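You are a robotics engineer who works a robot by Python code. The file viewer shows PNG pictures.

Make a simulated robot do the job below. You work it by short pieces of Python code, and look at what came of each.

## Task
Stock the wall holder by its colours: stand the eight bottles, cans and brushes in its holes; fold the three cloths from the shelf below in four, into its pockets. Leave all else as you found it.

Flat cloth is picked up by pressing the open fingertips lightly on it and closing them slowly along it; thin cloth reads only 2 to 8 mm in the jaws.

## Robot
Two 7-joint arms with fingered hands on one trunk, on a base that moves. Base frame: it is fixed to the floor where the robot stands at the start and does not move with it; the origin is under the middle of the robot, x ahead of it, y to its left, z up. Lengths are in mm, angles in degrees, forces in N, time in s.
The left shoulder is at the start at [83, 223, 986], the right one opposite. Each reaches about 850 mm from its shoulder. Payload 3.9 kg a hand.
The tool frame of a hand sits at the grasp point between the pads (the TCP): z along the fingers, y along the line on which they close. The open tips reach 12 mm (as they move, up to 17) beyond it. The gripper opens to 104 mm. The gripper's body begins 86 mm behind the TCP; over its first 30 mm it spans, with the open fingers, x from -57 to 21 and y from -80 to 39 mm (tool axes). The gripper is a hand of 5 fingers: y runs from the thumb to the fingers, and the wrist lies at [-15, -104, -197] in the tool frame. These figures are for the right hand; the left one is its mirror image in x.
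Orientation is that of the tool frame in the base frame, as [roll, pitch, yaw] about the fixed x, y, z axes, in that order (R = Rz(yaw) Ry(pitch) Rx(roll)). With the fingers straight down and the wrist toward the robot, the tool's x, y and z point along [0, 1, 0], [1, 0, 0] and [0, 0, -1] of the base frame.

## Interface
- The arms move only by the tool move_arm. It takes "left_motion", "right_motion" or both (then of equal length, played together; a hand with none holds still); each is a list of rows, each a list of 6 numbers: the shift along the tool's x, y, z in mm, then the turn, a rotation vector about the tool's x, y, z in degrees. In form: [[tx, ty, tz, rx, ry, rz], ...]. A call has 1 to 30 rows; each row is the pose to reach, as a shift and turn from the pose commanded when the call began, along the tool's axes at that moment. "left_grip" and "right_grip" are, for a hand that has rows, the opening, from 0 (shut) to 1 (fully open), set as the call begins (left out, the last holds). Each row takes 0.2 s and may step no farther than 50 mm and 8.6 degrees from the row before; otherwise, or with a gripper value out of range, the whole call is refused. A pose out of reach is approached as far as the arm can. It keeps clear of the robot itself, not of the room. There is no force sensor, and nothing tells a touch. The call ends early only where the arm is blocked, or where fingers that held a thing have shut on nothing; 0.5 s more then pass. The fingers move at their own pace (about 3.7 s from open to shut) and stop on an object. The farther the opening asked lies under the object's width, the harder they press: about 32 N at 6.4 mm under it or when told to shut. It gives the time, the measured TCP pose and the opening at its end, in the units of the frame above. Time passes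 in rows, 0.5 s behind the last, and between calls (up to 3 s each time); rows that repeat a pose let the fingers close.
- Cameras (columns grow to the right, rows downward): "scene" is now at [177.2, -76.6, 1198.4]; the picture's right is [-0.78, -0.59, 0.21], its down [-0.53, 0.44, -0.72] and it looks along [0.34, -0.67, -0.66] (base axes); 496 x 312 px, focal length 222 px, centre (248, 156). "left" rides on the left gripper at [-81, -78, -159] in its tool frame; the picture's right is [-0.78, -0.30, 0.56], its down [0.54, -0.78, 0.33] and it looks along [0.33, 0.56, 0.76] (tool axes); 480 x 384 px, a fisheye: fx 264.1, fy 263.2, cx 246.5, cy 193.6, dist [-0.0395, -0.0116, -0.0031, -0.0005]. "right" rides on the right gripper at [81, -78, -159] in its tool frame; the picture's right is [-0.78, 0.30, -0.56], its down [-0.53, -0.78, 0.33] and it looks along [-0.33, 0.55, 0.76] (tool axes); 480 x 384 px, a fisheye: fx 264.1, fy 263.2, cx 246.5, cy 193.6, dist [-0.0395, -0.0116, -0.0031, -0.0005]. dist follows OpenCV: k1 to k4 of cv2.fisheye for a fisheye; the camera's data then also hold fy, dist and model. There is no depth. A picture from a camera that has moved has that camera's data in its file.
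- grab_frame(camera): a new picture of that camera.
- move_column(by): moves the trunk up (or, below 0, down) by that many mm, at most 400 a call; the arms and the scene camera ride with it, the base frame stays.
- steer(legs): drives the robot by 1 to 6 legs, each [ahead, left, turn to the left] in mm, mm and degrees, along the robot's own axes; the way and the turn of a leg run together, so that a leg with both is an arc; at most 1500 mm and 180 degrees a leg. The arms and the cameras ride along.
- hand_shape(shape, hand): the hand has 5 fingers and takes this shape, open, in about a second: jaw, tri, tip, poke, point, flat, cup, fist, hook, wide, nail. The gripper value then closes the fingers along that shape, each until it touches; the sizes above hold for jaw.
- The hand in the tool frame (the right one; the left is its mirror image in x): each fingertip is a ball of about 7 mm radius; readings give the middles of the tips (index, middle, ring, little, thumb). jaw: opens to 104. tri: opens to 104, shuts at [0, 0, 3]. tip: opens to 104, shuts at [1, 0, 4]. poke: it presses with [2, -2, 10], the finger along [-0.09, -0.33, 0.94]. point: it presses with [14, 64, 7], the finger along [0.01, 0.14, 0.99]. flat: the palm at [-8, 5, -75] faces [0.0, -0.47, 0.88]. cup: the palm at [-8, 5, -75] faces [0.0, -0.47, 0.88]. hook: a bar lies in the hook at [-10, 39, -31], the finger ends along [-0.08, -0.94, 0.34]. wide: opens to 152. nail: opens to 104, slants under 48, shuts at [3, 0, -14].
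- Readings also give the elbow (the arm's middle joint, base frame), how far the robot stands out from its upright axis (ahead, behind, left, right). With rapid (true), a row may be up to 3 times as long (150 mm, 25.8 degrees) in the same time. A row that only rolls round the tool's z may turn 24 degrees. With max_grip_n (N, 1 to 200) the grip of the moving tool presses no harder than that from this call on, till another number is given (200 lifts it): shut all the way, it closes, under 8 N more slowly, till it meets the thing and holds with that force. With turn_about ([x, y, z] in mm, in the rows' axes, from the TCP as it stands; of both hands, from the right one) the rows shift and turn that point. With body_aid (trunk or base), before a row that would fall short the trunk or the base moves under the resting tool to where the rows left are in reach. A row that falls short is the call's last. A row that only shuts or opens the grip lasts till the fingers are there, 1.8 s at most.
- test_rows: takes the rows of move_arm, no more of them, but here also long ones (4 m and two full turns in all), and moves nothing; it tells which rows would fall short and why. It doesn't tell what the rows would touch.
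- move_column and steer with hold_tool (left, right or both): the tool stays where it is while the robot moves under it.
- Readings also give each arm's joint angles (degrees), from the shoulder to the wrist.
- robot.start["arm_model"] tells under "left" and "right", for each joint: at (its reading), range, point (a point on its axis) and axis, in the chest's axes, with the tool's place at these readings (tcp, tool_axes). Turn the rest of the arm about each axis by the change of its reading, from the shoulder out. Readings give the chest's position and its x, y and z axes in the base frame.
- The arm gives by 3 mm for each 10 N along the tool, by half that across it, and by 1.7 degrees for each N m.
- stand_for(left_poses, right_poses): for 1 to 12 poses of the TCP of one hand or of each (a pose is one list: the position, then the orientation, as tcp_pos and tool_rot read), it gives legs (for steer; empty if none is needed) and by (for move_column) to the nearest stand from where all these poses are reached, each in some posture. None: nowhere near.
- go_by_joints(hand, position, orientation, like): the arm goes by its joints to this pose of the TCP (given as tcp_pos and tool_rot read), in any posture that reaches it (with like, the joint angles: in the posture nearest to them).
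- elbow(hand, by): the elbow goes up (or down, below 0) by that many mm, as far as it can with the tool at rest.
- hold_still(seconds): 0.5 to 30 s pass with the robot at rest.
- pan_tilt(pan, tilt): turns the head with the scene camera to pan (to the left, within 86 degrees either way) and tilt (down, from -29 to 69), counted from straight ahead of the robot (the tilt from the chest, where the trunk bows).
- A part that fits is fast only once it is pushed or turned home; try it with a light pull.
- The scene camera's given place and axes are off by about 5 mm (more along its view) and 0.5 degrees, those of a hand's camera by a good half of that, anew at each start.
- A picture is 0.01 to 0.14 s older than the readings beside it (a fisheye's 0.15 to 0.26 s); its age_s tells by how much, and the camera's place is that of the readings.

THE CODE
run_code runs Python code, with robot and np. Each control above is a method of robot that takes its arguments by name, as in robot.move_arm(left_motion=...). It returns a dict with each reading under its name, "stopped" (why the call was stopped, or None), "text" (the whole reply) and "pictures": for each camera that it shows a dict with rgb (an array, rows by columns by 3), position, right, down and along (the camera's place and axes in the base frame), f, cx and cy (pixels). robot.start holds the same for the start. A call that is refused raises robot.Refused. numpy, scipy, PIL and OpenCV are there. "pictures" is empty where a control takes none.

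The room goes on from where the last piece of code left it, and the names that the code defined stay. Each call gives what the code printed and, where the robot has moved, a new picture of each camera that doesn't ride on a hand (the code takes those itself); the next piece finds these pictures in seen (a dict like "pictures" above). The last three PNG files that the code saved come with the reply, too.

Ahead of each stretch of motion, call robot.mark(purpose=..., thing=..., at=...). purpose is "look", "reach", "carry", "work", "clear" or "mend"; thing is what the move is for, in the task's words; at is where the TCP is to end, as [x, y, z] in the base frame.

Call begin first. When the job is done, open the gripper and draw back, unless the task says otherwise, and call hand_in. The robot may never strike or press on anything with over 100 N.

Request:
begin()

```text
The code runs in /workdir/runs/start0.
time_s: 0.0
left_tcp_pos: [500.6, -40.5, 1043.8]
left_tool_rot: [-179.9, 0.0, 90.1]
left_grip_width: 103.7
left_shape: jaw
left_fingertips: [[-6.1, 57.7, 2.9], [10.6, 60.0, 3.6], [28.6, 59.8, -0.1], [42.7, 57.3, -19.4], [-0.1, -59.2, 1.9]]
left_joint angles: [137.3, 11.1, -81.1, 90.4, 85.5, -98.0, 78.7]
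left_elbow: [357.0, 267.0, 1163.0]
right_tcp_pos: [312.8, -480.3, 1031.2]
right_tool_rot: [-179.9, -0.1, 90.1]
right_grip_width: 103.7
right_shape: jaw
right_fingertips: [[5.6, 58.1, 2.9], [-11.2, 58.8, 4.5], [-28.1, 59.2, 0.1], [-42.8, 57.1, -19.2], [-0.1, -58.5, 2.1]]
right_joint angles: [69.5, 130.6, -28.1, 112.3, 125.0, -72.3, 0.2]
right_elbow: [-74.0, -478.0, 1120.0]
trunk travel left (down, up): [-120.0, 271.0]
robot x, y, heading: [-1.4, 0.3, -0.0]
stands out: [580.0, 440.0, 330.0, 560.0]
chest position: [45.7, -2.0, 995.9]
chest axes: [[0.9659, 0.0005, -0.2589], [0.0, 1.0, 0.002], [0.2589, -0.002, 0.9659]]
head pan, tilt: [-53.7, 33.2]
at 0 s; pictures: scene
```

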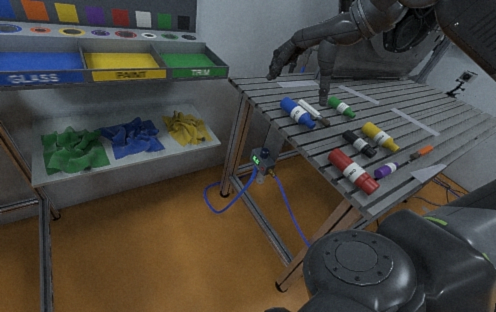

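```python
import numpy as np, cv2, json
from PIL import Image
s=robot.start
for k,v in s.items():
    if k not in('pictures','text'): print(k, v)
print({k:{kk:(vv if kk!='rgb' else vv.shape) for kk,vv in v.items()} for k,v in s['pictures'].items()})
def save(p,name,sc=3,crop=None):
    im=p['rgb'] if isinstance(p,dict) else p
    if crop: im=im[crop[1]:crop[3],crop[0]:crop[2]]
    im=cv2.resize(np.ascontiguousarray(im),None,fx=sc,fy=sc,interpolation=cv2.INTER_CUBIC)
    Image.fromarray(im).save(name)
save(s['pictures']['scene'],'s0.png',3)
for c in('left','right'):
    r=robot.grab_frame(camera=c)
    print(r['text'])
    save(r['pictures'][c],c+'.png',2)
```

```text
stopped None
time_s 0.0
left_tcp_pos [500.6, -40.5, 1043.8]
left_tool_rot [-179.9, 0.0, 90.1]
left_grip_width 103.7
left_shape jaw
left_fingertips [[-6.1, 57.7, 2.9], [10.6, 60.0, 3.6], [28.6, 59.8, -0.1], [42.7, 57.3, -19.4], [-0.1, -59.2, 1.9]]
left_joint angles [137.3, 11.1, -81.1, 90.4, 85.5, -98.0, 78.7]
left_elbow [357.0, 267.0, 1163.0]
right_tcp_pos [312.8, -480.3, 1031.2]
right_tool_rot [-179.9, -0.1, 90.1]
right_grip_width 103.7
right_shape jaw
right_fingertips [[5.6, 58.1, 2.9], [-11.2, 58.8, 4.5], [-28.1, 59.2, 0.1], [-42.8, 57.1, -19.2], [-0.1, -58.5, 2.1]]
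right_joint angles [69.5, 130.6, -28.1, 112.3, 125.0, -72.3, 0.2]
right_elbow [-74.0, -478.0, 1120.0]
trunk travel left (down, up) [-120.0, 271.0]
robot x, y, heading [-1.4, 0.3, -0.0]
stands out [580.0, 440.0, 330.0, 560.0]
chest position [45.7, -2.0, 995.9]
chest axes [[0.9659, 0.0005, -0.2589], [0.0, 1.0, 0.002], [0.2589, -0.002, 0.9659]]
head pan, tilt [-53.7, 33.2]
arm_model {'left': {'at': [137.26, 11.09, -81.14, 90.37, 85.46, -97.95, 78.72], 'range': [[-66.0, 170.0], [-23.0, 147.0], [-147.0, 147.0], [2.0, 144.0], [-164.0, 164.0], [-115.0, 115.0], [-172.0, 172.0]], 'point': [[39.0, 155.5, 0.1], [39.1, 225.1, 0.0], [104.5, 244.1, 70.9], [257.4, 269.0, 241.1], [271.7, 178.8, 278.9], [273.9, -20.7, 328.5], [317.2, -20.8, 294.6]], 'axis': [[-0.0005, -1.0, 0.002], [-0.7351, 0.0017, 0.6779], [-0.6654, -0.1934, -0.721], [0.7463, -0.1527, -0.6478], [-0.0108, 0.9704, -0.2412], [-0.6043, -0.1985, -0.7716], [-0.7875, 0.0019, 0.6163]], 'slides': [False, False, False, False, False, False, False], 'tcp': [425.7, -36.2, 164.9], 'tool_axes': [[-0.0004, 1.0, -0.0036], [0.9661, 0.0013, 0.258], [0.258, -0.0033, -0.9661]]}, 'right': {'at': [69.5, 130.58, -28.15, 112.25, 124.96, -72.33, 0.16], 'range': [[-66.0, 170.0], [-23.0, 147.0], [-147.0, 147.0], [2.0, 144.0], [-164.0, 164.0], [-115.0, 115.0], [-172.0, 172.0]], 'point': [[38.9, -151.5, 0.7], [38.8, -221.0, 0.9], [-21.1, -295.6, 23.4], [-148.1, -475.7, 89.9], [-74.5, -491.7, 153.9], [95.5, -490.8, 269.6], [138.7, -490.9, 235.6]], 'axis': [[-0.0005, -1.0, 0.002], [-0.3494, -0.0017, -0.937], [-0.6099, -0.7587, 0.2288], [-0.4623, 0.5752, 0.6749], [0.8266, 0.0043, 0.5627], [0.002, -1.0, 0.0046], [0.7871, -0.0013, -0.6169]], 'slides': [False, False, False, False, False, False, False], 'tcp': [247.1, -476.1, 105.8], 'tool_axes': [[-0.0003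, 1.0, -0.0024], [0.9663, 0.0009, 0.2573], [0.2573, -0.0023, -0.9663]]}}
{'scene': {'position': array([ 177.2,  -76.6, 1198.4]), 'right': array([-0.7782, -0.5928,  0.2074]), 'down': array([-0.5297,  0.4422, -0.7238]), 'along': array([ 0.3374, -0.6731, -0.6581]), 'f': 222.4, 'cx': 248.0, 'cy': 156.0, 'age_s': 0.027, 'rgb': (312, 496, 3)}, 'right': {'position': array([ 235.4, -399.5, 1190.6]), 'right': array([ 0.299 , -0.776 ,  0.5554]), 'down': array([-0.7755, -0.5367, -0.3324]), 'along': array([ 0.5559, -0.3313, -0.7623]), 'f': 264.1, 'cx': 246.5, 'cy': 193.6, 'fy': 263.2, 'dist': array([-0.0395, -0.0116, -0.0031, -0.0005]), 'model': 'fisheye', 'age_s': 0.202, 'rgb': (384, 480, 3)}, 'left': {'position': array([ 422.3, -121. , 1202.8]), 'right': array([-0.2936, -0.7769, -0.557 ]), 'down': array([-0.7788,  0.5322, -0.3319]), 'along': array([ 0.5543,  0.3364, -0.7614]), 'f': 264.1, 'cx': 246.5, 'cy': 193.6, 'fy': 263.2, 'dist': array([-0.0395, -0.0116, -0.0031, -0.0005]), 'model': 'fisheye', 'age_s': 0.226, 'rgb': (384, 480, 3)}}
taken
taken
at 0 s; pictures: s0.png, left.png, right.png
```

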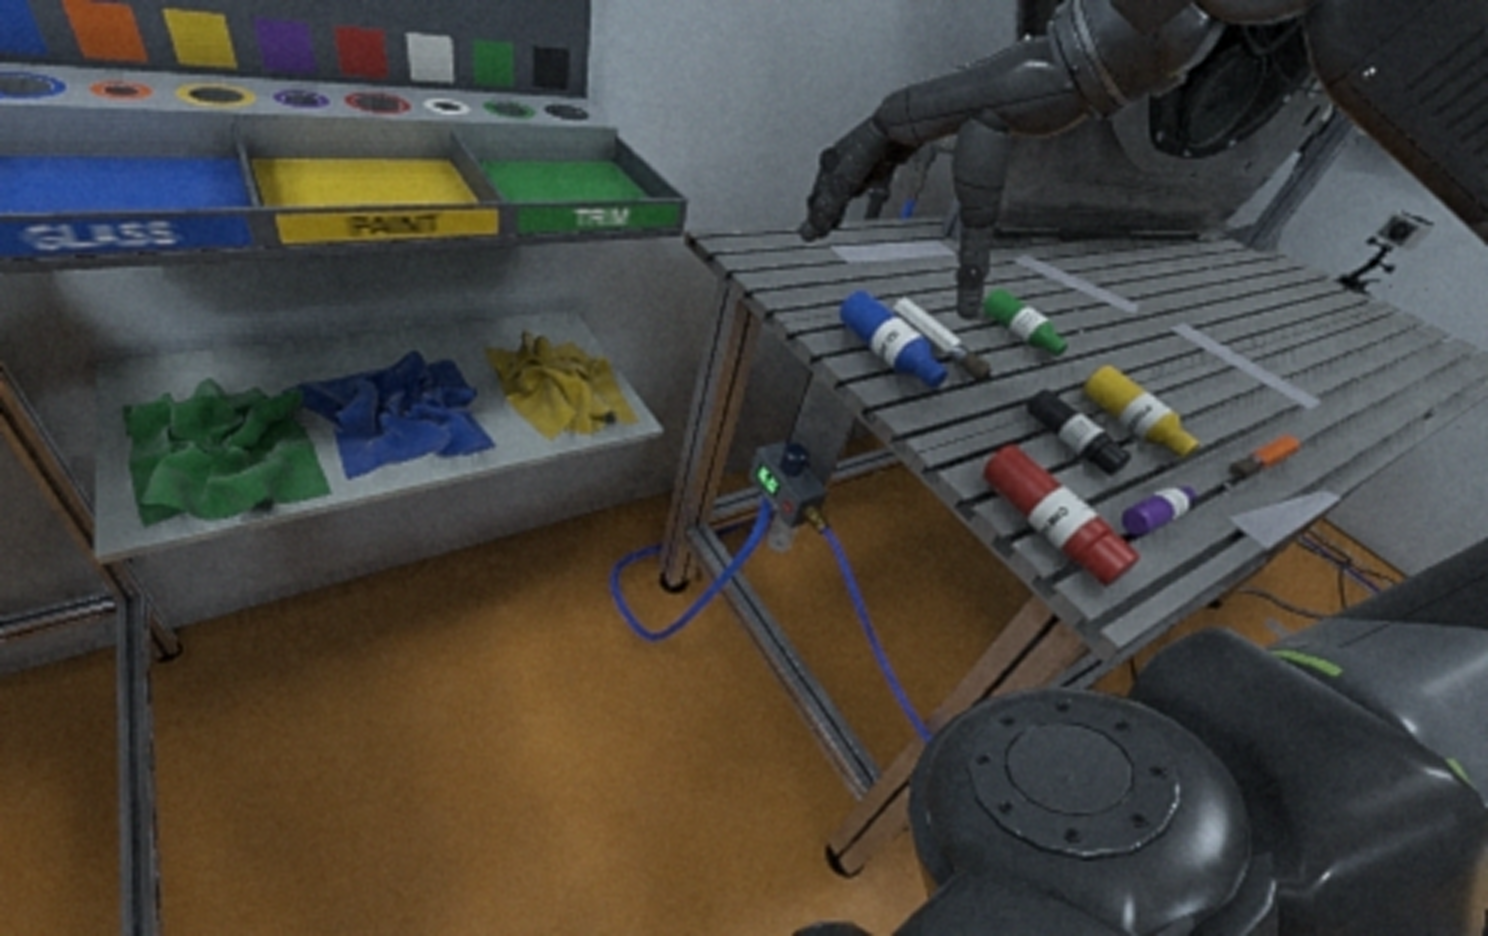

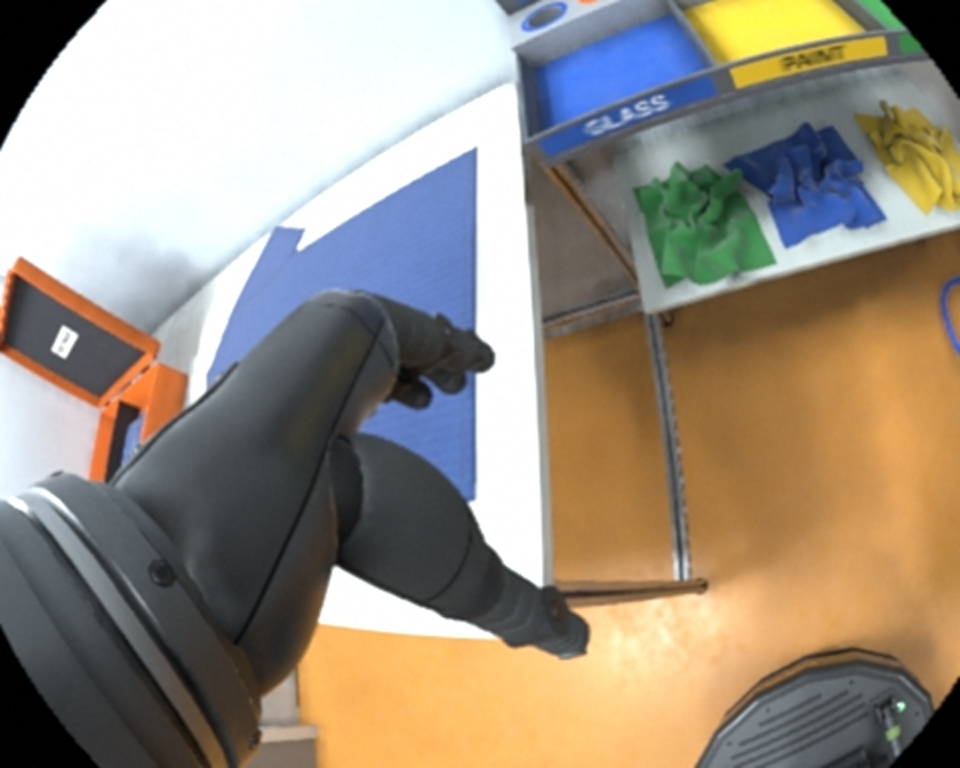

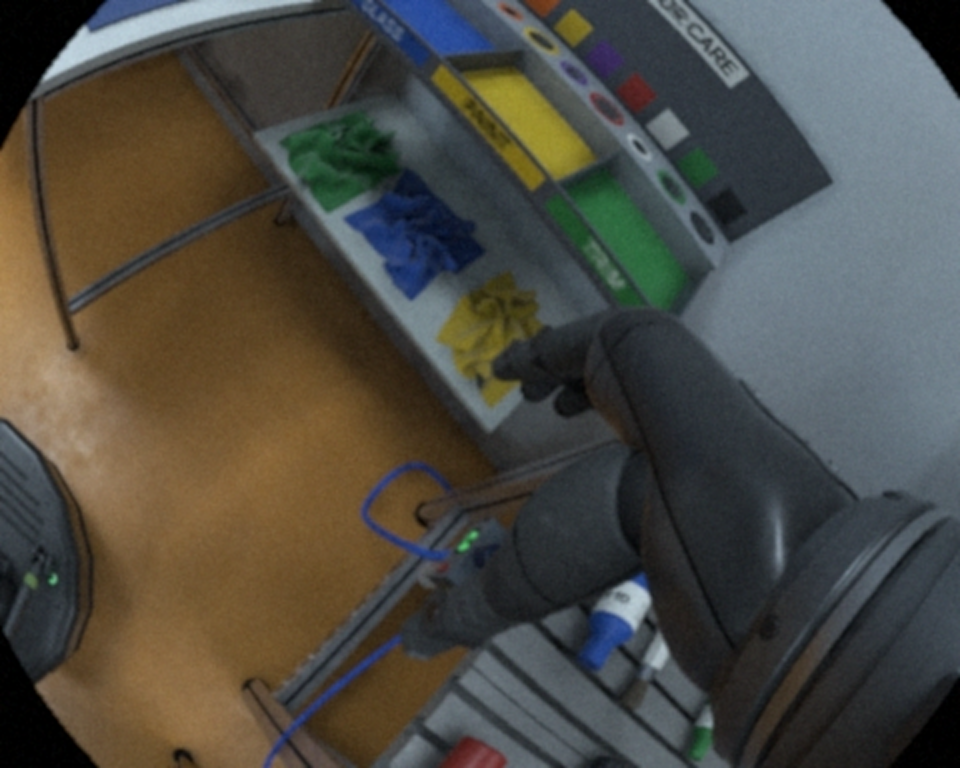

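```python
from scipy.spatial.transform import Rotation as Rot
from scipy.optimize import least_squares
np.set_printoptions(precision=1,suppress=True,linewidth=160)
def ray(p,u,v):
    if p.get('model')=='fisheye':
        K=np.array([[p['f'],0,p['cx']],[0,p['fy'],p['cy']],[0,0,1.]])
        xd=(u-p['cx'])/p['f']; yd=(v-p['cy'])/p['fy']; rd=np.hypot(xd,yd); th=rd; k=p['dist']
        for _ in range(20):
            f=th*(1+k[0]*th**2+k[1]*th**4+k[2]*th**6+k[3]*th**8)-rd
            df=1+3*k[0]*th**2+5*k[1]*th**4+7*k[2]*th**6+9*k[3]*th**8
            th-=f/df
        c=np.array([xd/max(rd,1e-9)*np.sin(th),yd/max(rd,1e-9)*np.sin(th),np.cos(th)])
    else:
        c=np.array([(u-p['cx'])/p['f'],(v-p['cy'])/p['f'],1.])
    d=c[0]*np.array(p['right'])+c[1]*np.array(p['down'])+c[2]*np.array(p['along'])
    return np.array(p['position'],float),d/np.linalg.norm(d)
def proj(p,X):
    X=np.asarray(X,float); D=X-np.array(p['position'])
    x=D@np.array(p['right']);y=D@np.array(p['down']);z=D@np.array(p['along'])
    if p.get('model')=='fisheye':
        r=np.hypot(x,y); th=np.arctan2(r,z);k=p['dist']
        td=th*(1+k[0]*th**2+k[1]*th**4+k[2]*th**6+k[3]*th**8)
        td=np.where(th>1.45,10,td)
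        return np.stack([p['cx']+p['f']*td*x/np.maximum(r,1e-9),p['cy']+p['fy']*td*y/np.maximum(r,1e-9)],-1)
    z=np.where(z<1,1e-3,z)
    return np.stack([p['cx']+p['f']*x/z,p['cy']+p['f']*y/z],-1)
def onz(p,u,v,z):
    o,d=ray(p,u,v); return o+d*(z-o[2])/d[2]
def tri(*obs):
    A=np.zeros((3,3));b=np.zeros(3);rs=[]
    for p,u,v in obs:
        o,d=ray(p,u,v);M=np.eye(3)-np.outer(d,d);A+=M;b+=M@o;rs.append((o,M))
    X=np.linalg.solve(A,b)
    return X,[round(float(np.linalg.norm(M@(X-o))),1) for o,M in rs]
P={}
P['s0']=s['pictures']['scene'];P['l0']=s['pictures']['left'];P['r0']=s['pictures']['right']
def px(p,u,v,sc): return (p,(u+.5)/sc-.5,(v+.5)/sc-.5)
print('shelf corner L',tri(px(P['s0'],95,557,3),px(P['l0'],643,313,2),px(P['r0'],254,135,2)))
print('shelf corner R',tri(px(P['s0'],661,430,3),px(P['r0'],490,430,2)))
print('paint label TL',tri(px(P['s0'],276,212,3),px(P['l0'],731,68,2),px(P['r0'],445,66,2)))
print('paint label TR',tri(px(P['s0'],498,208,3),px(P['l0'],884,37,2),px(P['r0'],545,179,2)))
print('black hole',tri(px(P['s0'],566,111,3),px(P['r0'],702,228,2)))
print('orange hole',tri(px(P['s0'],121,90,3),px(P['r0'],512,11,2)))
print('blue tip',tri(px(P['s0'],937,378,3),px(P['r0'],591,662,2)))
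robot.mark(purpose='look',thing='wall holder and left table')
r=robot.pan_tilt(pan=-15,tilt=30)
print(r['text'])
P['s1']=robot.grab_frame(camera='scene')['pictures']['scene']
save(P['s1'],'s1.png',3)
```

```text
shelf corner L (array([ 852.3, -101.5,  559.1]), [7.5, 2.6, 6.4])
shelf corner R (array([ 630.2, -691.2,  564.9]), [6.0, 6.0])
paint label TL (array([ 803.3, -325.6,  889.8]), [6.4, 1.7, 4.9])
paint label TR (array([ 731.9, -498.3,  891.4]), [5.7, 1.1, 5.7])
black hole (array([ 921.8, -753. ,  900.7]), [5.6, 5.6])
orange hole (array([1076.3, -320.6,  904.5]), [3.6, 3.6])
blue tip (array([ 309.3, -746.9,  828.6]), [5.4, 5.4])
time_s: 1.4
left_tcp_pos: [500.7, -40.2, 1043.9]
left_tool_rot: [-179.8, -0.1, 90.1]
left_grip_width: 103.7
left_shape: jaw
left_fingertips: [[-6.1, 57.7, 2.9], [10.6, 60.0, 3.6], [28.6, 59.8, -0.1], [42.7, 57.3, -19.4], [-0.1, -59.2, 1.9]]
left_joint angles: [137.3, 11.1, -81.1, 90.3, 85.5, -98.0, 78.6]
left_elbow: [357.0, 267.0, 1163.0]
right_tcp_pos: [312.8, -480.3, 1031.3]
right_tool_rot: [-179.8, -0.2, 90.0]
right_grip_width: 103.7
right_shape: jaw
right_fingertips: [[5.6, 58.1, 2.9], [-11.2, 58.8, 4.5], [-28.1, 59.2, 0.1], [-42.8, 57.1, -19.2], [-0.1, -58.5, 2.1]]
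right_joint angles: [69.5, 130.6, -28.1, 112.2, 125.0, -72.4, 0.2]
right_elbow: [-74.0, -478.0, 1120.0]
trunk travel left (down, up): [-120.0, 271.0]
robot x, y, heading: [-1.4, 0.3, -0.0]
stands out: [580.0, 440.0, 330.0, 560.0]
chest position: [45.7, -2.0, 995.9]
chest axes: [[0.9659, 0.0005, -0.2589], [0.0, 1.0, 0.002], [0.2589, -0.0019, 0.9659]]
head pan, tilt: [-15.1, 30.0]
at 1 s; pictures: scene, s1.png
```

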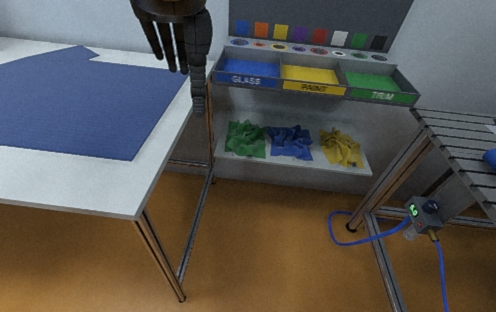

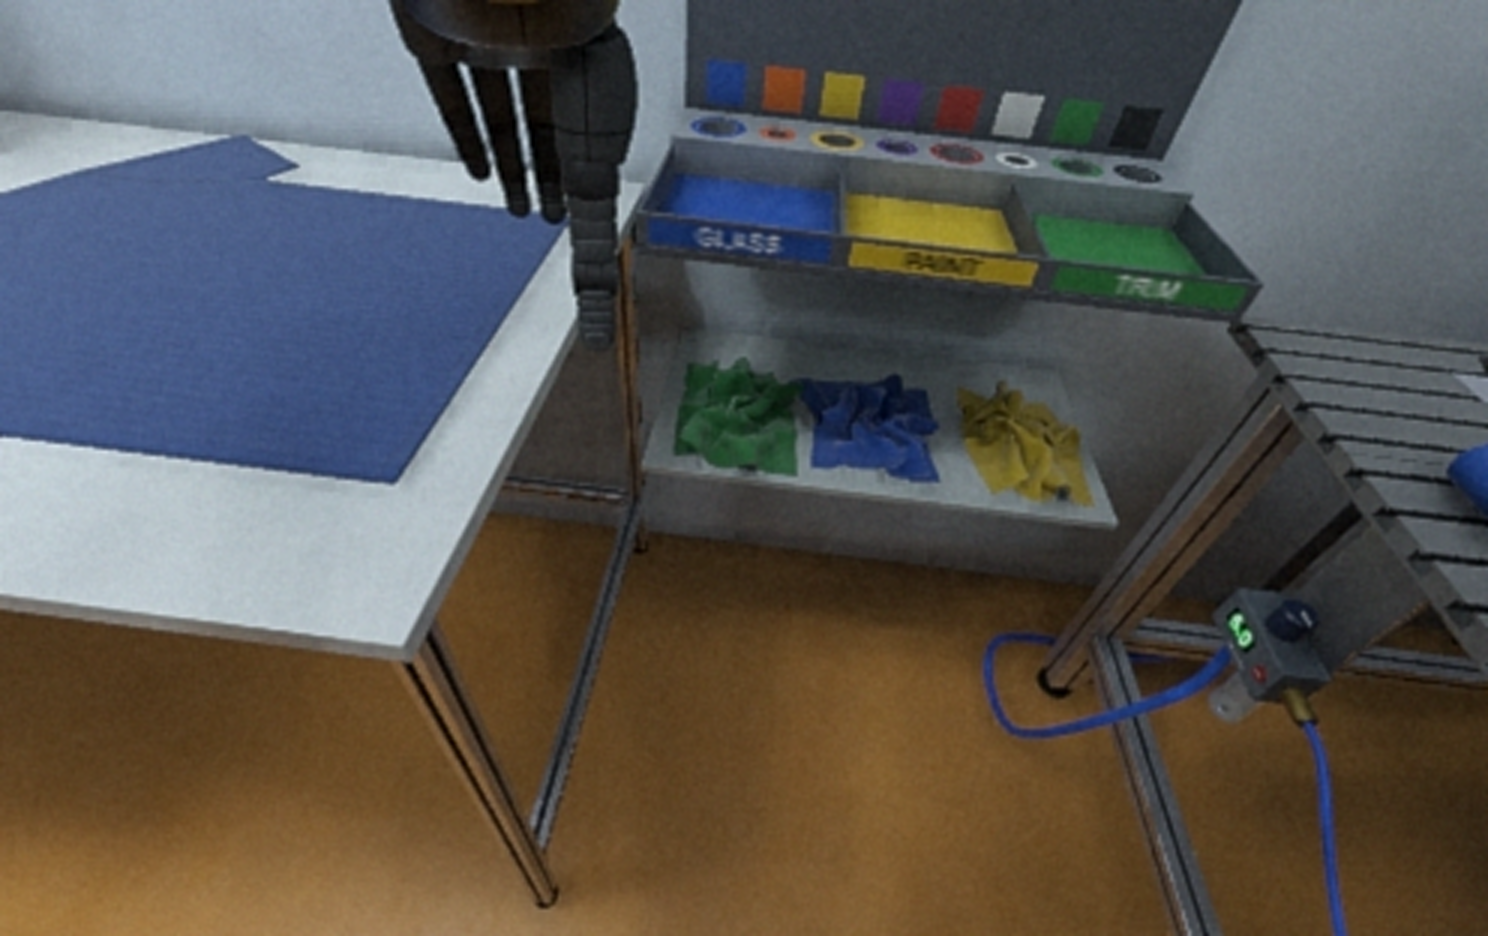

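```python
robot.mark(purpose='look',thing='left table')
r=robot.pan_tilt(pan=25,tilt=30)
P['s2']=robot.grab_frame(camera='scene')['pictures']['scene']
save(P['s2'],'s2.png',3)
robot.mark(purpose='look',thing='bottles, cans and brushes')
r=robot.pan_tilt(pan=-80,tilt=22)
P['s3']=robot.grab_frame(camera='scene')['pictures']['scene']
save(P['s3'],'s3.png',3)
for k in('s0','s1','s2','s3'): print(k,P[k]['position'],np.round(P[k]['along']*100))
```

```text
s0 [ 177.2  -76.6 1198.4] [ 34. -67. -66.]
s1 [ 213.1  -26.8 1194.1] [ 68. -22. -70.]
s2 [ 207.7   37.1 1195.7] [ 63.  37. -69.]
s3 [ 145.4  -97.2 1225.8] [  6. -91. -41.]
at 5 s; pictures: scene, s2.png, s3.png
```

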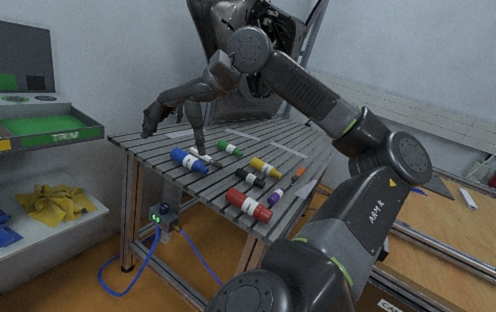

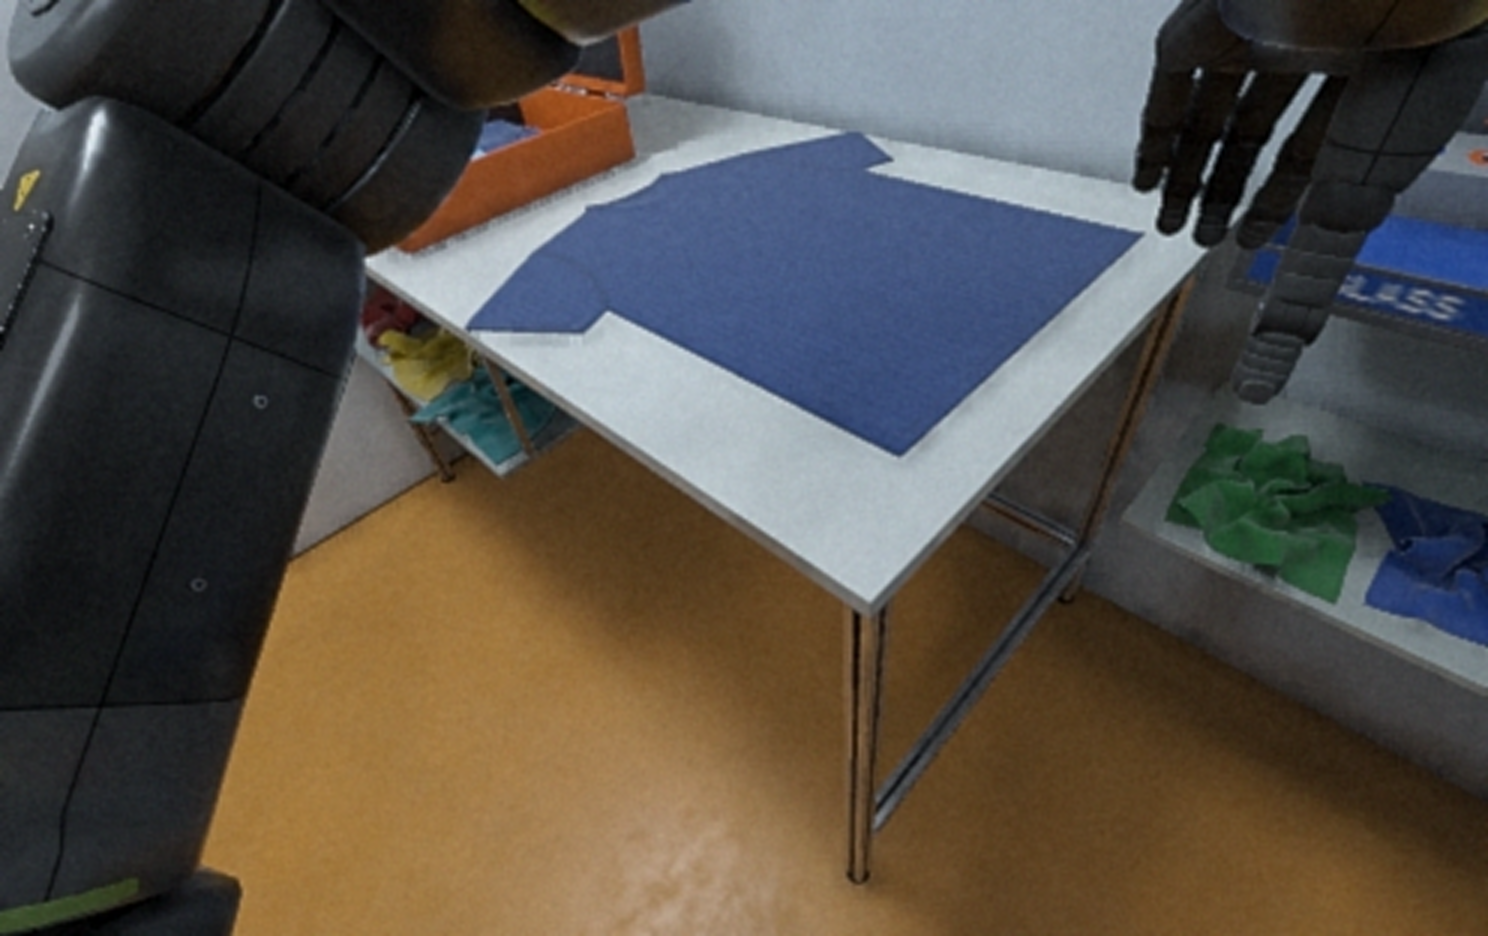

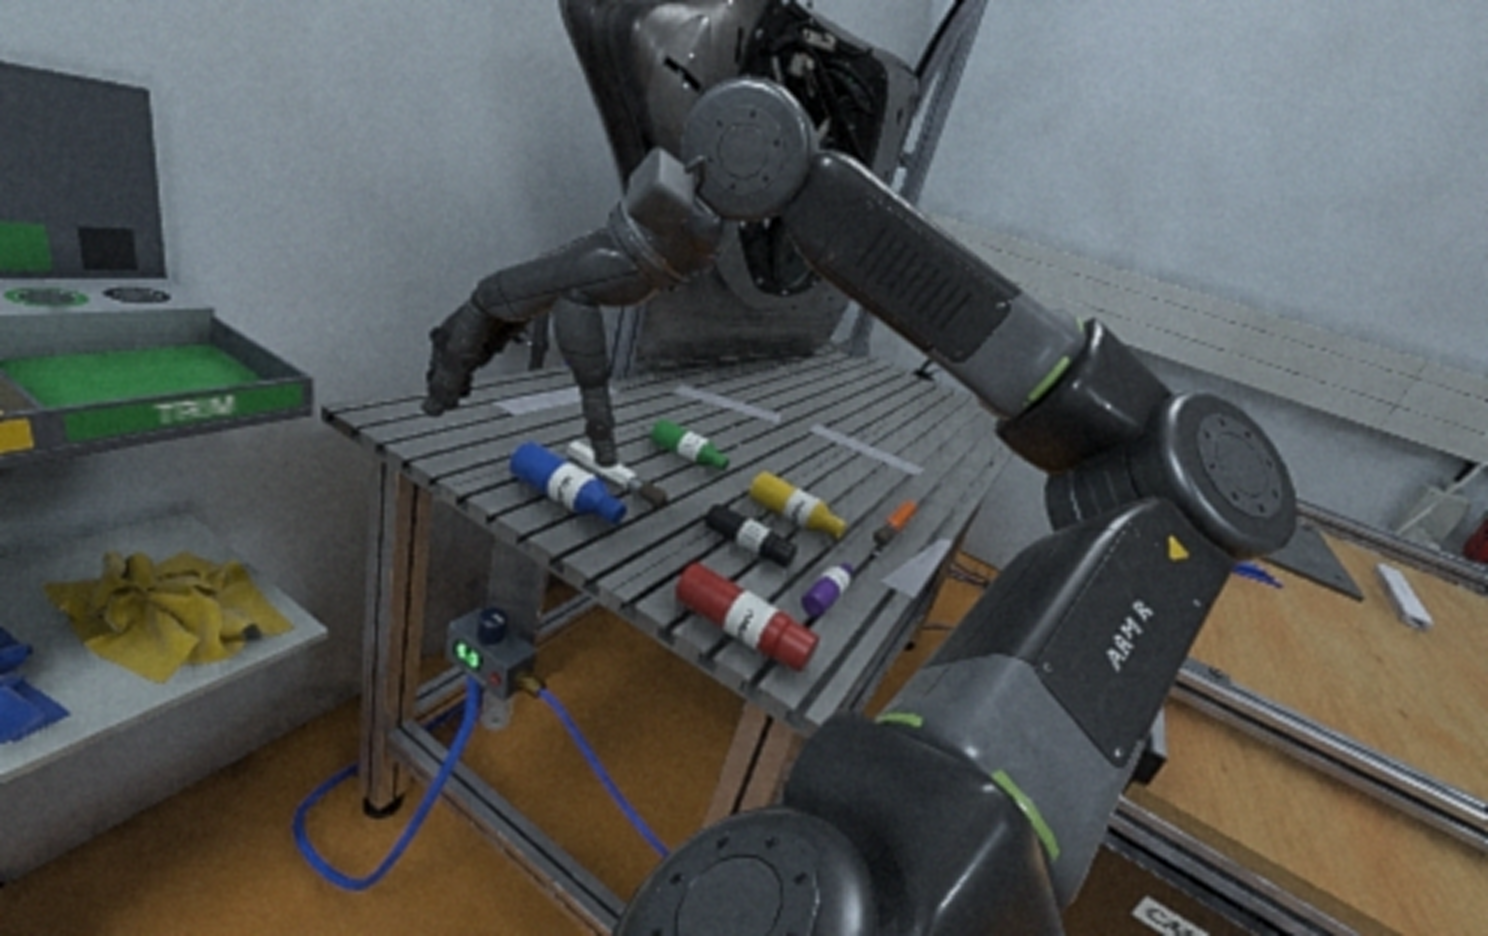

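```python
S=lambda k,u,v,sc=3: px(P[k],u,v,sc)
pts={
'white table FR':[S('s1',408,650),S('s2',869,603),S('l0',553,640,2)],
'shirt corner near':[S('s1',395,483),S('s2',903,457),S('l0',475,499,2)],
'shirt corner far':[S('s2',1145,234),S('l0',477,149,2)],
'white leg foot':[S('s1',546,903),S('s2',858,880),S('l0',703,586,2),S('r0',72,345,2)],
'slot table far-left corner':[S('s0',688,235),S('s1',1231,325),S('s3',322,409)],
'slot table near-left corner':[S('s0',1117,648),S('s3',818,726)],
'slot leg foot':[S('s0',673,585),S('s1',1054,688),S('s3',381,810),S('r0',427,515,2)],
'shelf R':[S('s0',661,430),S('r0',490,430,2),S('s1',1116,524),S('s3',327,631)],
'shelf L':[S('s0',95,555),S('l0',643,313,2),S('r0',254,135,2),S('s1',643,466),S('s2',1123,514)],
'holder front top R':[S('s0',686,201),S('s1',1260,285),S('s3',313,378)],
'holder front top L':[S('s1',638,211),S('l0',528,139,2)],
'holder step R':[S('s0',616,128),S('s1',1191,194),S('s3',213,310),S('r0',715,267,2)],
'holder step L':[S('s1',673,138),S('l0',514,48,2)],
'black hole':[S('s0',566,111),S('r0',702,228,2),S('s1',1137,173),S('s3',136,295)],
'green hole':[S('s0',508,108),S('r0',671,186,2),S('s1',1076,166),S('s3',46,297)],
'white hole':[S('s0',446,106),S('r0',640,148,2),S('s1',1016,160)],
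'red hole':[S('s0',377,102),S('r0',606,108,2),S('s1',957,153)],
'purple hole':[S('s0',301,98),S('r0',574,73,2),S('s1',896,146)],
'yellow hole':[S('s0',215,94),S('r0',541,41,2),S('s1',837,140)],
'orange hole':[S('s0',121,90),S('r0',512,11,2),S('s1',777,133)],
'blue hole':[S('s0',10,85),S('l0',544,16,2),S('s1',718,127)],
'board top R':[S('s3',149,90),S('r0',832,181,2)],
}
T={}
for k,o in pts.items():
    X,e=tri(*o);T[k]=X;print(k,X,e)
d=T['blue hole']-T['black hole'];print(np.degrees(np.arctan2(d[1],d[0]))-90)
d=T['shelf L']-T['shelf R'];print(np.degrees(np.arctan2(d[1],d[0]))-90)
d=T['shirt corner far']-T['shirt corner near'];print(np.degrees(np.arctan2(d[1],d[0])))
```

```text
white table FR [471.  100.6 798.5] [4.8, 9.9, 12.1]
shirt corner near [622.6 121.4 802. ] [4.5, 4.1, 6.3]
shirt corner far [1105.7  -46.8  788.1] [3.0, 3.0]
white leg foot [521.7 122.1 -27.5] [7.8, 7.5, 14.2, 4.1]
slot table far-left corner [ 793.7 -886.2  755.8] [3.1, 10.1, 8.1]
slot table near-left corner [  42.2 -586.6  777. ] [3.2, 3.2]
slot leg foot [ 671.8 -882.6  -26.8] [5.5, 7.4, 6.2, 5.7]
shelf R [ 637.  -696.2  558.5] [4.1, 8.3, 7.4, 8.2]
shelf L [861.8 -97.8 552.3] [9.2, 5.9, 8.3, 3.7, 6.9]
holder front top R [ 722.1 -781.8  857.6] [1.6, 4.7, 3.9]
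holder front top L [ 892.4 -113.9  890.5] [5.4, 5.4]
holder step R [ 869.1 -793.6  895.4] [3.3, 4.0, 6.2, 6.2]
holder step L [1086.  -183.2  896.9] [3.1, 3.1]
black hole [ 930.  -758.   899.5] [3.8, 7.8, 3.9, 6.7]
green hole [ 952.7 -681.3  901.6] [3.6, 7.4, 4.2, 6.7]
white hole [ 985.4 -612.8  896.6] [5.6, 5.9, 2.3]
red hole [1000.6 -533.8  901.9] [5.3, 5.4, 2.3]
purple hole [1031.6 -463.5  900.9] [5.7, 5.6, 3.3]
yellow hole [1056.  -390.6  901.3] [5.7, 6.2, 2.7]
orange hole [1087.8 -320.   901. ] [4.7, 4.0, 3.2]
blue hole [1098.8 -245.2  907. ] [2.5, 4.5, 4.4]
board top R [ 952.9 -820.1 1118.7] [5.8, 5.8]
-18.22003820779345
-20.588552360369434
-19.197471151635447
at 5 s; pictures: none, as the robot has not moved
```

```python
import time
TH=np.radians(-20.0)
RW=Rot.from_euler('z',TH).as_matrix()   # wall->base
def W(a,b=None,z=None):
    v=np.array([a,b,z],float) if b is not None else np.asarray(a,float)
    return v@RW.T
def toW(X): return np.asarray(X,float)@RW
for k,X in T.items(): print(k,toW(X))
def ortho(p,z,ar,br,res=1.0,grid=50,name=None,interp=cv2.INTER_CUBIC):
    a=np.arange(ar[1],ar[0],-res);b=np.arange(br[1],br[0],-res)
    A,B=np.meshgrid(a,b,indexing='ij')
    X=W(np.stack([A,B,np.full_like(A,z,dtype=float)],-1))
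    uv=proj(p,X).astype(np.float32)
    im=cv2.remap(np.ascontiguousarray(p['rgb']),uv[...,0],uv[...,1],interp)
    if grid:
        ov=im.copy()
        for aa in range(int(np.ceil(ar[0]/grid))*grid,int(ar[1]),grid):
            y=int(round((ar[1]-aa)/res));cv2.line(ov,(0,y),(im.shape[1],y),(0,255,255),1)
        for bb in range(int(np.ceil(br[0]/grid))*grid,int(br[1]),grid):
            x=int(round((br[1]-bb)/res));cv2.line(ov,(x,0),(x,im.shape[0]),(0,255,255),1)
        im=cv2.addWeighted(im,.8,ov,.2,0)
        for aa in range(int(np.ceil(ar[0]/grid))*grid,int(ar[1]),grid):
            y=int(round((ar[1]-aa)/res));cv2.putText(im,str(aa),(2,y-2),0,.4,(0,255,255),1)
        for bb in range(int(np.ceil(br[0]/grid))*grid,int(br[1]),grid):
            x=int(round((br[1]-bb)/res));cv2.putText(im,str(bb),(x-15,12),0,.4,(0,255,255),1)
    if name: Image.fromarray(im).save(name)
    return im
im=np.hstack([ortho(P[k],795,(100,1200),(-1200,-450),1.0,100) for k in('s0','s3')]);Image.fromarray(im).save('a.png')
im=np.vstack([ortho(P[k],901,(1050,1220),(-480,230),.5) for k in('s0','s1','r0')]);Image.fromarray(im).save('b.png')
im=np.vstack([ortho(P[k],562,(800,1200),(-500,250),.8) for k in('s1','r0','l0')]);Image.fromarray(im).save('c.png')
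```

```text
white table FR [408.2 255.6 798.5]
shirt corner near [543.5 327.  802. ]
shirt corner far [1055.   334.2  788.1]
white leg foot [448.4 293.1 -27.5]
slot table far-left corner [1048.9 -561.3  755.8]
slot table near-left corner [ 240.3 -536.8  777. ]
slot leg foot [ 933.1 -599.6  -26.8]
shelf R [ 836.7 -436.3  558.5]
shelf L [843.3 202.9 552.3]
holder front top R [ 945.9 -487.6  857.6]
holder front top L [877.5 198.2 890.5]
holder step R [1088.1 -448.5  895.4]
holder step L [1083.1  199.3  896.9]
black hole [1133.2 -394.2  899.5]
green hole [1128.2 -314.4  901.6]
white hole [1135.6 -238.9  896.6]
red hole [1122.9 -159.3  901.9]
purple hole [1127.9  -82.7  900.9]
yellow hole [1125.9   -5.9  901.3]
orange hole [1131.6   71.4  901. ]
blue hole [1116.4  145.4  907. ]
board top R [1175.9 -444.7 1118.7]
at 5 s; pictures: a.png, b.png, c.png
```

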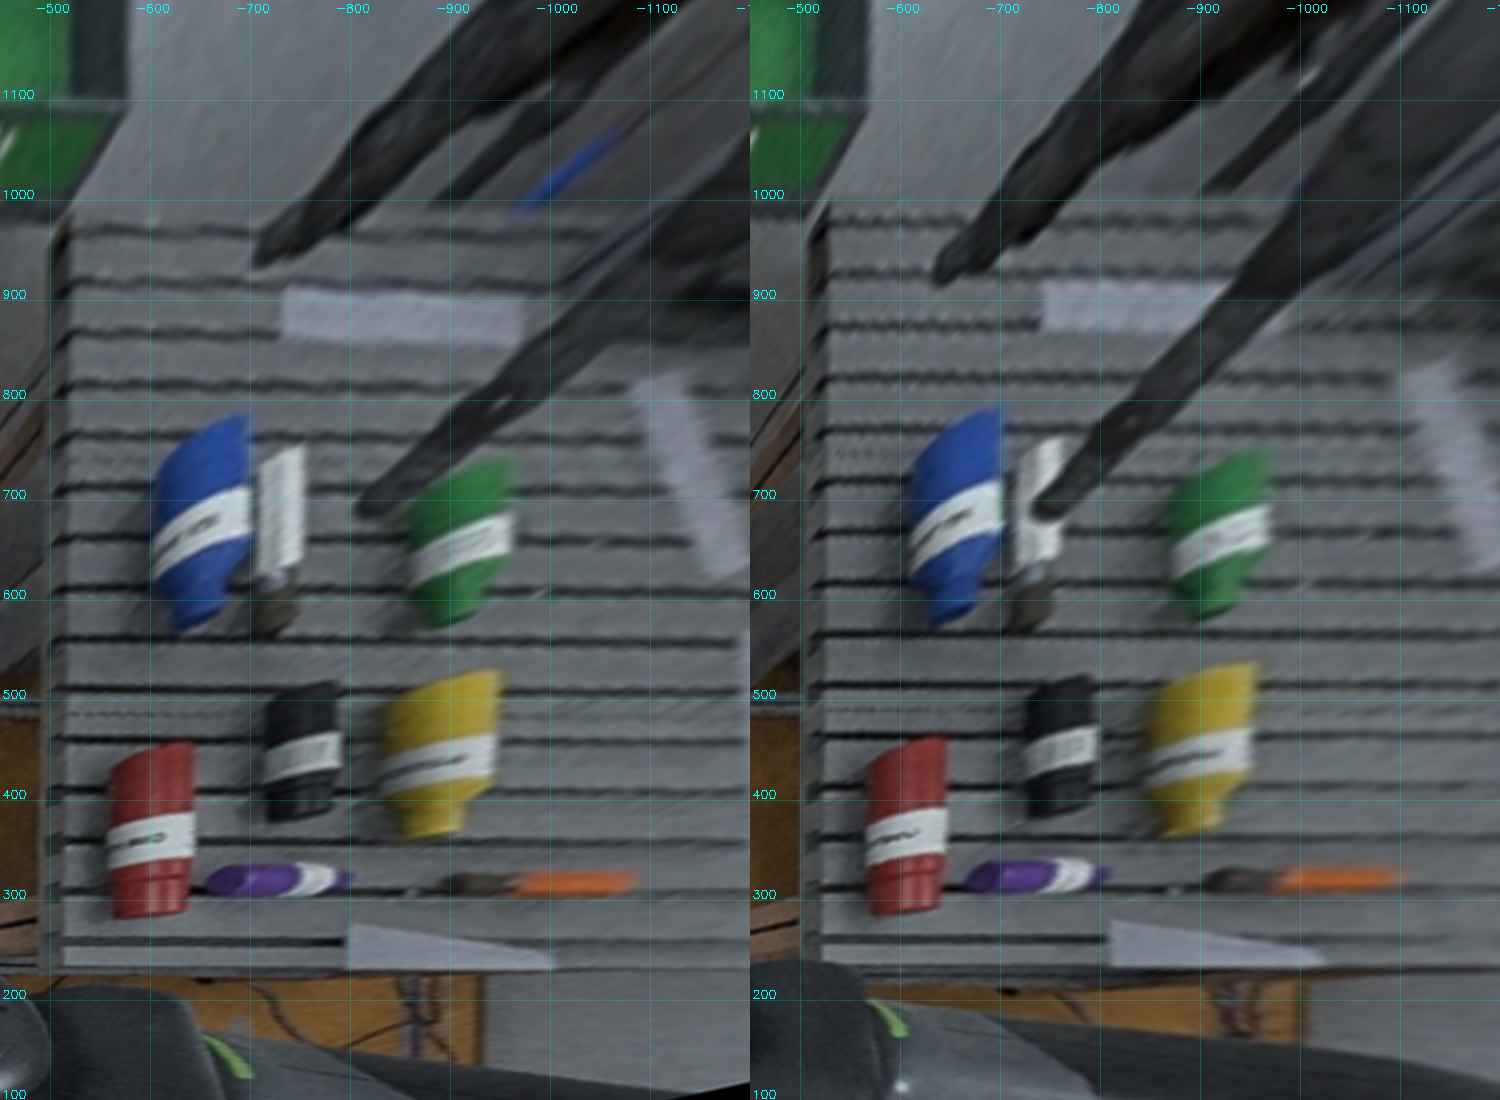

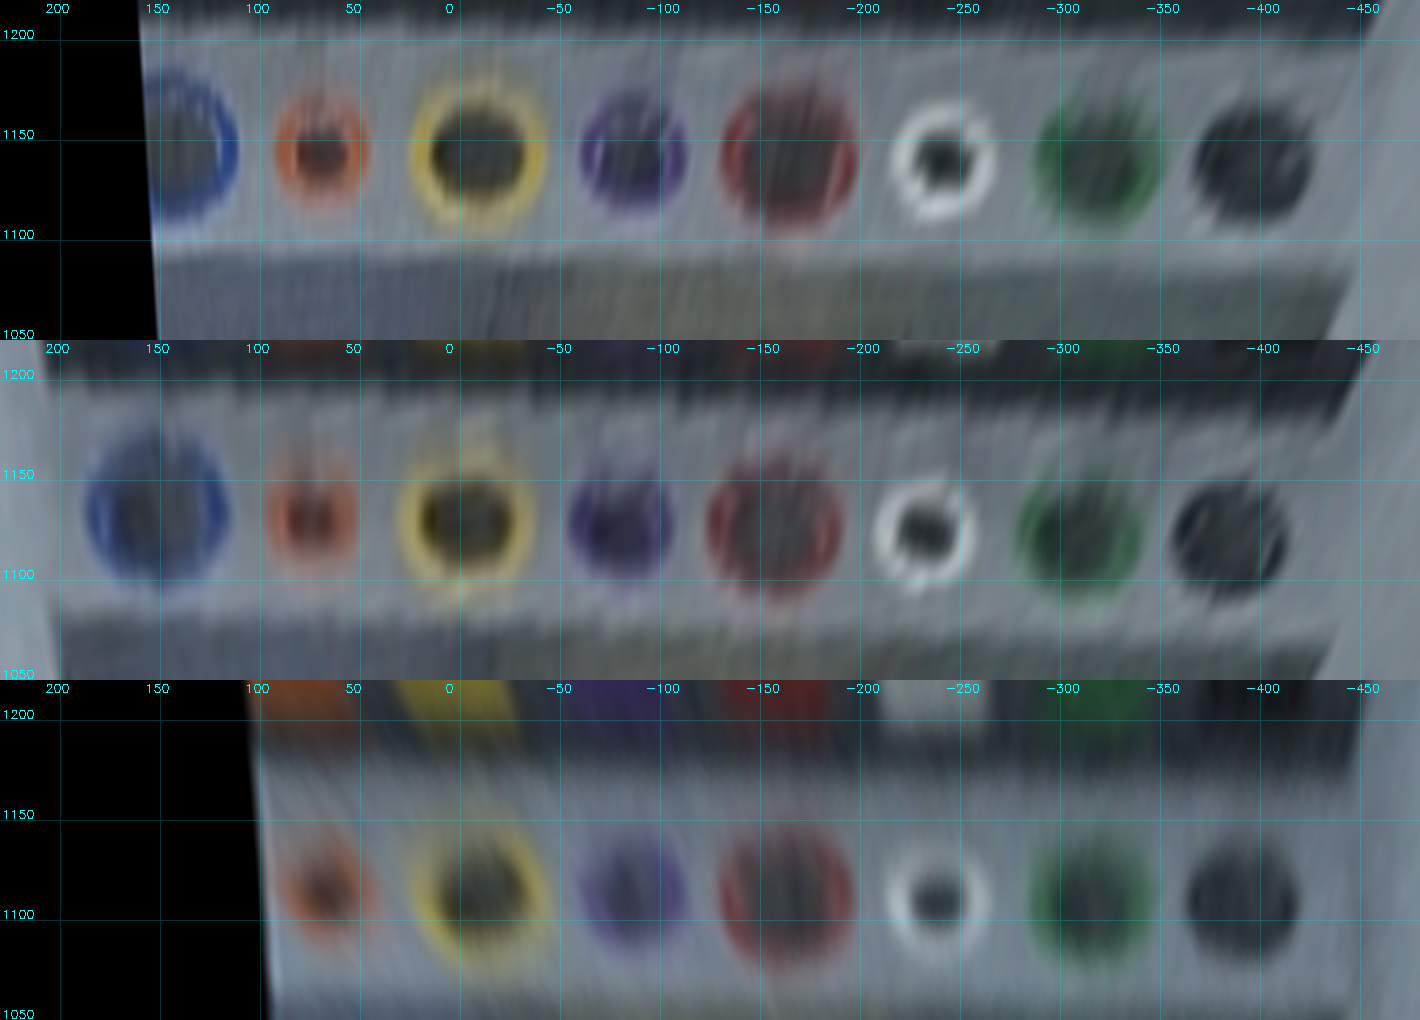

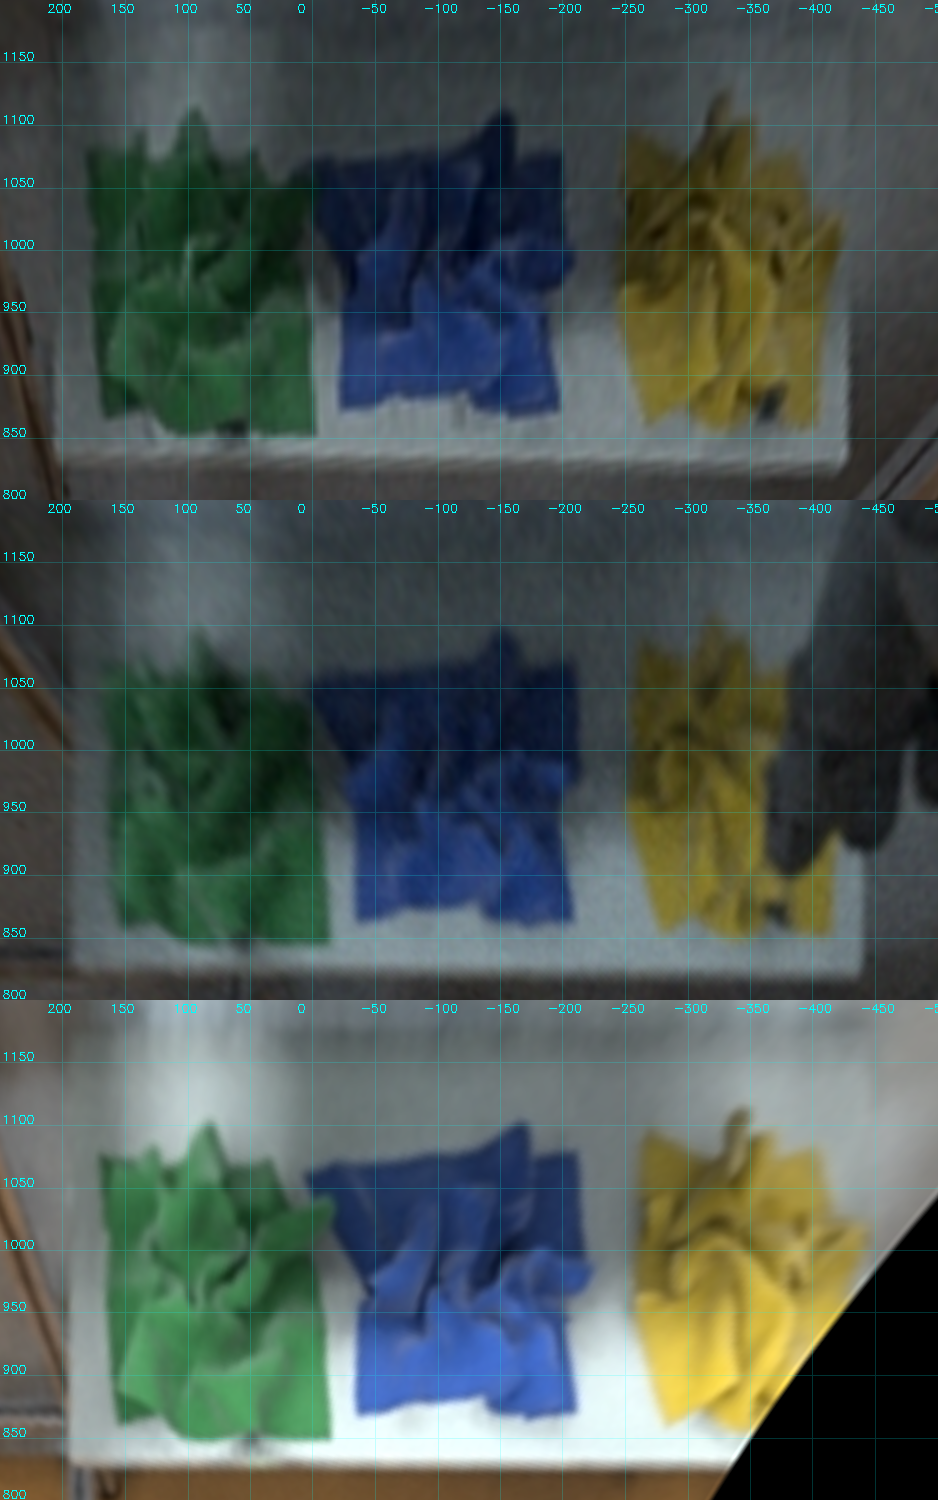

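```python
AM=s['arm_model']
def rodr(ax,th):
    x,y,z=ax;c=np.cos(th);sn=np.sin(th);C=1-c
    return np.array([[c+x*x*C,x*y*C-z*sn,x*z*C+y*sn],[y*x*C+z*sn,c+y*y*C,y*z*C-x*sn],[z*x*C-y*sn,z*y*C+x*sn,c+z*z*C]])
def orth(R):
    u,_,v=np.linalg.svd(R);return u@v
MD={}
for h in('left','right'):
    m=AM[h];ax=np.array(m['axis']);ax/=np.linalg.norm(ax,axis=1)[:,None]
    MD[h]=dict(at=np.array(m['at']),rng=np.array(m['range']),pt=np.array(m['point']),ax=ax,tcp=np.array(m['tcp']),R=orth(np.array(m['tool_axes']).T))
def fk(h,q):
    m=MD[h];R=np.eye(3);t=np.zeros(3);ps=[];axs=[]
    for i in range(7):
        ps.append(R@m['pt'][i]+t);axs.append(R@m['ax'][i])
        Ri=rodr(m['ax'][i],np.radians(q[i]-m['at'][i]))
        t=t+R@(m['pt'][i]-Ri@m['pt'][i]);R=R@Ri
    return R@m['tcp']+t,R@m['R'],np.array(ps),np.array(axs)
for h in MD:
    p,R,ps,axs=fk(h,np.zeros(7));print(h,p);print(ps);print(np.round(axs*100));print(np.round(R*100))
for z in(100,200,300):
    print(z,[np.round(np.hypot(*onz(*px(P['l0'],u,v,2),z)[:2])) for u,v in[(700,765),(735,703),(790,662),(855,649),(905,665),(930,700)]],
      [np.round(np.hypot(*onz(*px(P['r0'],u,v,2),z)[:2])) for u,v in[(8,422),(55,470),(90,545),(86,630),(45,675)]])
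def orthoB(p,z,xr,yr,res):
    a=np.arange(xr[1],xr[0],-res);b=np.arange(yr[1],yr[0],-res)
    A,B=np.meshgrid(a,b,indexing='ij');uv=proj(p,np.stack([A,B,np.full_like(A,z,dtype=float)],-1)).astype(np.float32)
    im=cv2.remap(np.ascontiguousarray(p['rgb']),uv[...,0],uv[...,1],cv2.INTER_CUBIC)
    for r in(200,300,400): cv2.circle(im,(int(yr[1]/res),int(xr[1]/res)),int(r/res),(0,255,255),1)
    return im
Image.fromarray(np.hstack([orthoB(P[k],150,(-300,600),(-700,500),1.5) for k in('l0','r0')])).save('a.png')
```

```text
left [   4.7  208.3 -850.5]
[[  39.   155.5    0.1]
 [  39.   225.1   -0.1]
 [  39.1  224.9  -98.4]
 [  59.4  224.3 -327.7]
 [  39.6  224.2 -424.5]
 [  39.8  223.8 -630.1]
 [  39.9  223.6 -685.1]]
[[  -0. -100.    0.]
 [ 100.   -0.    0.]
 [  -0.    0.  100.]
 [  -0. -100.    0.]
 [  -0.    0.  100.]
 [  -0. -100.    0.]
 [  -0.    0.  100.]]
[[  0.  80. -60.]
 [100.  -0.  -0.]
 [ -0. -60. -80.]]
right [   4.2 -207.6 -849.5]
[[  38.9 -151.5    0.7]
 [  38.9 -221.     0.9]
 [  39.  -221.2  -97.4]
 [  59.2 -221.6 -326.7]
 [  39.3 -221.8 -423.5]
 [  39.4 -222.2 -629.1]
 [  39.4 -222.4 -684.1]]
[[  -0. -100.    0.]
 [-100.    0.   -0.]
 [   0.   -0. -100.]
 [  -0. -100.    0.]
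 [   0.   -0. -100.]
 [  -0. -100.    0.]
 [   0.   -0. -100.]]
[[  0.  80. -60.]
 [100.  -0.  -0.]
 [ -0. -60. -80.]]
100 [np.float64(262.0), np.float64(263.0), np.float64(268.0), np.float64(267.0), np.float64(269.0), np.float64(277.0)] [np.float64(283.0), np.float64(262.0), np.float64(267.0), np.float64(263.0), np.float64(257.0)]
200 [np.float64(249.0), np.float64(270.0), np.float64(283.0), np.float64(280.0), np.float64(272.0), np.float64(265.0)] [np.float64(267.0), np.float64(269.0), np.float64(284.0), np.float64(277.0), np.float64(253.0)]
300 [np.float64(244.0), np.float64(280.0), np.float64(298.0), np.float64(295.0), np.float64(279.0), np.float64(258.0)] [np.float64(258.0), np.float64(279.0), np.float64(302.0), np.float64(292.0), np.float64(255.0)]
at 5 s; pictures: a.png
```

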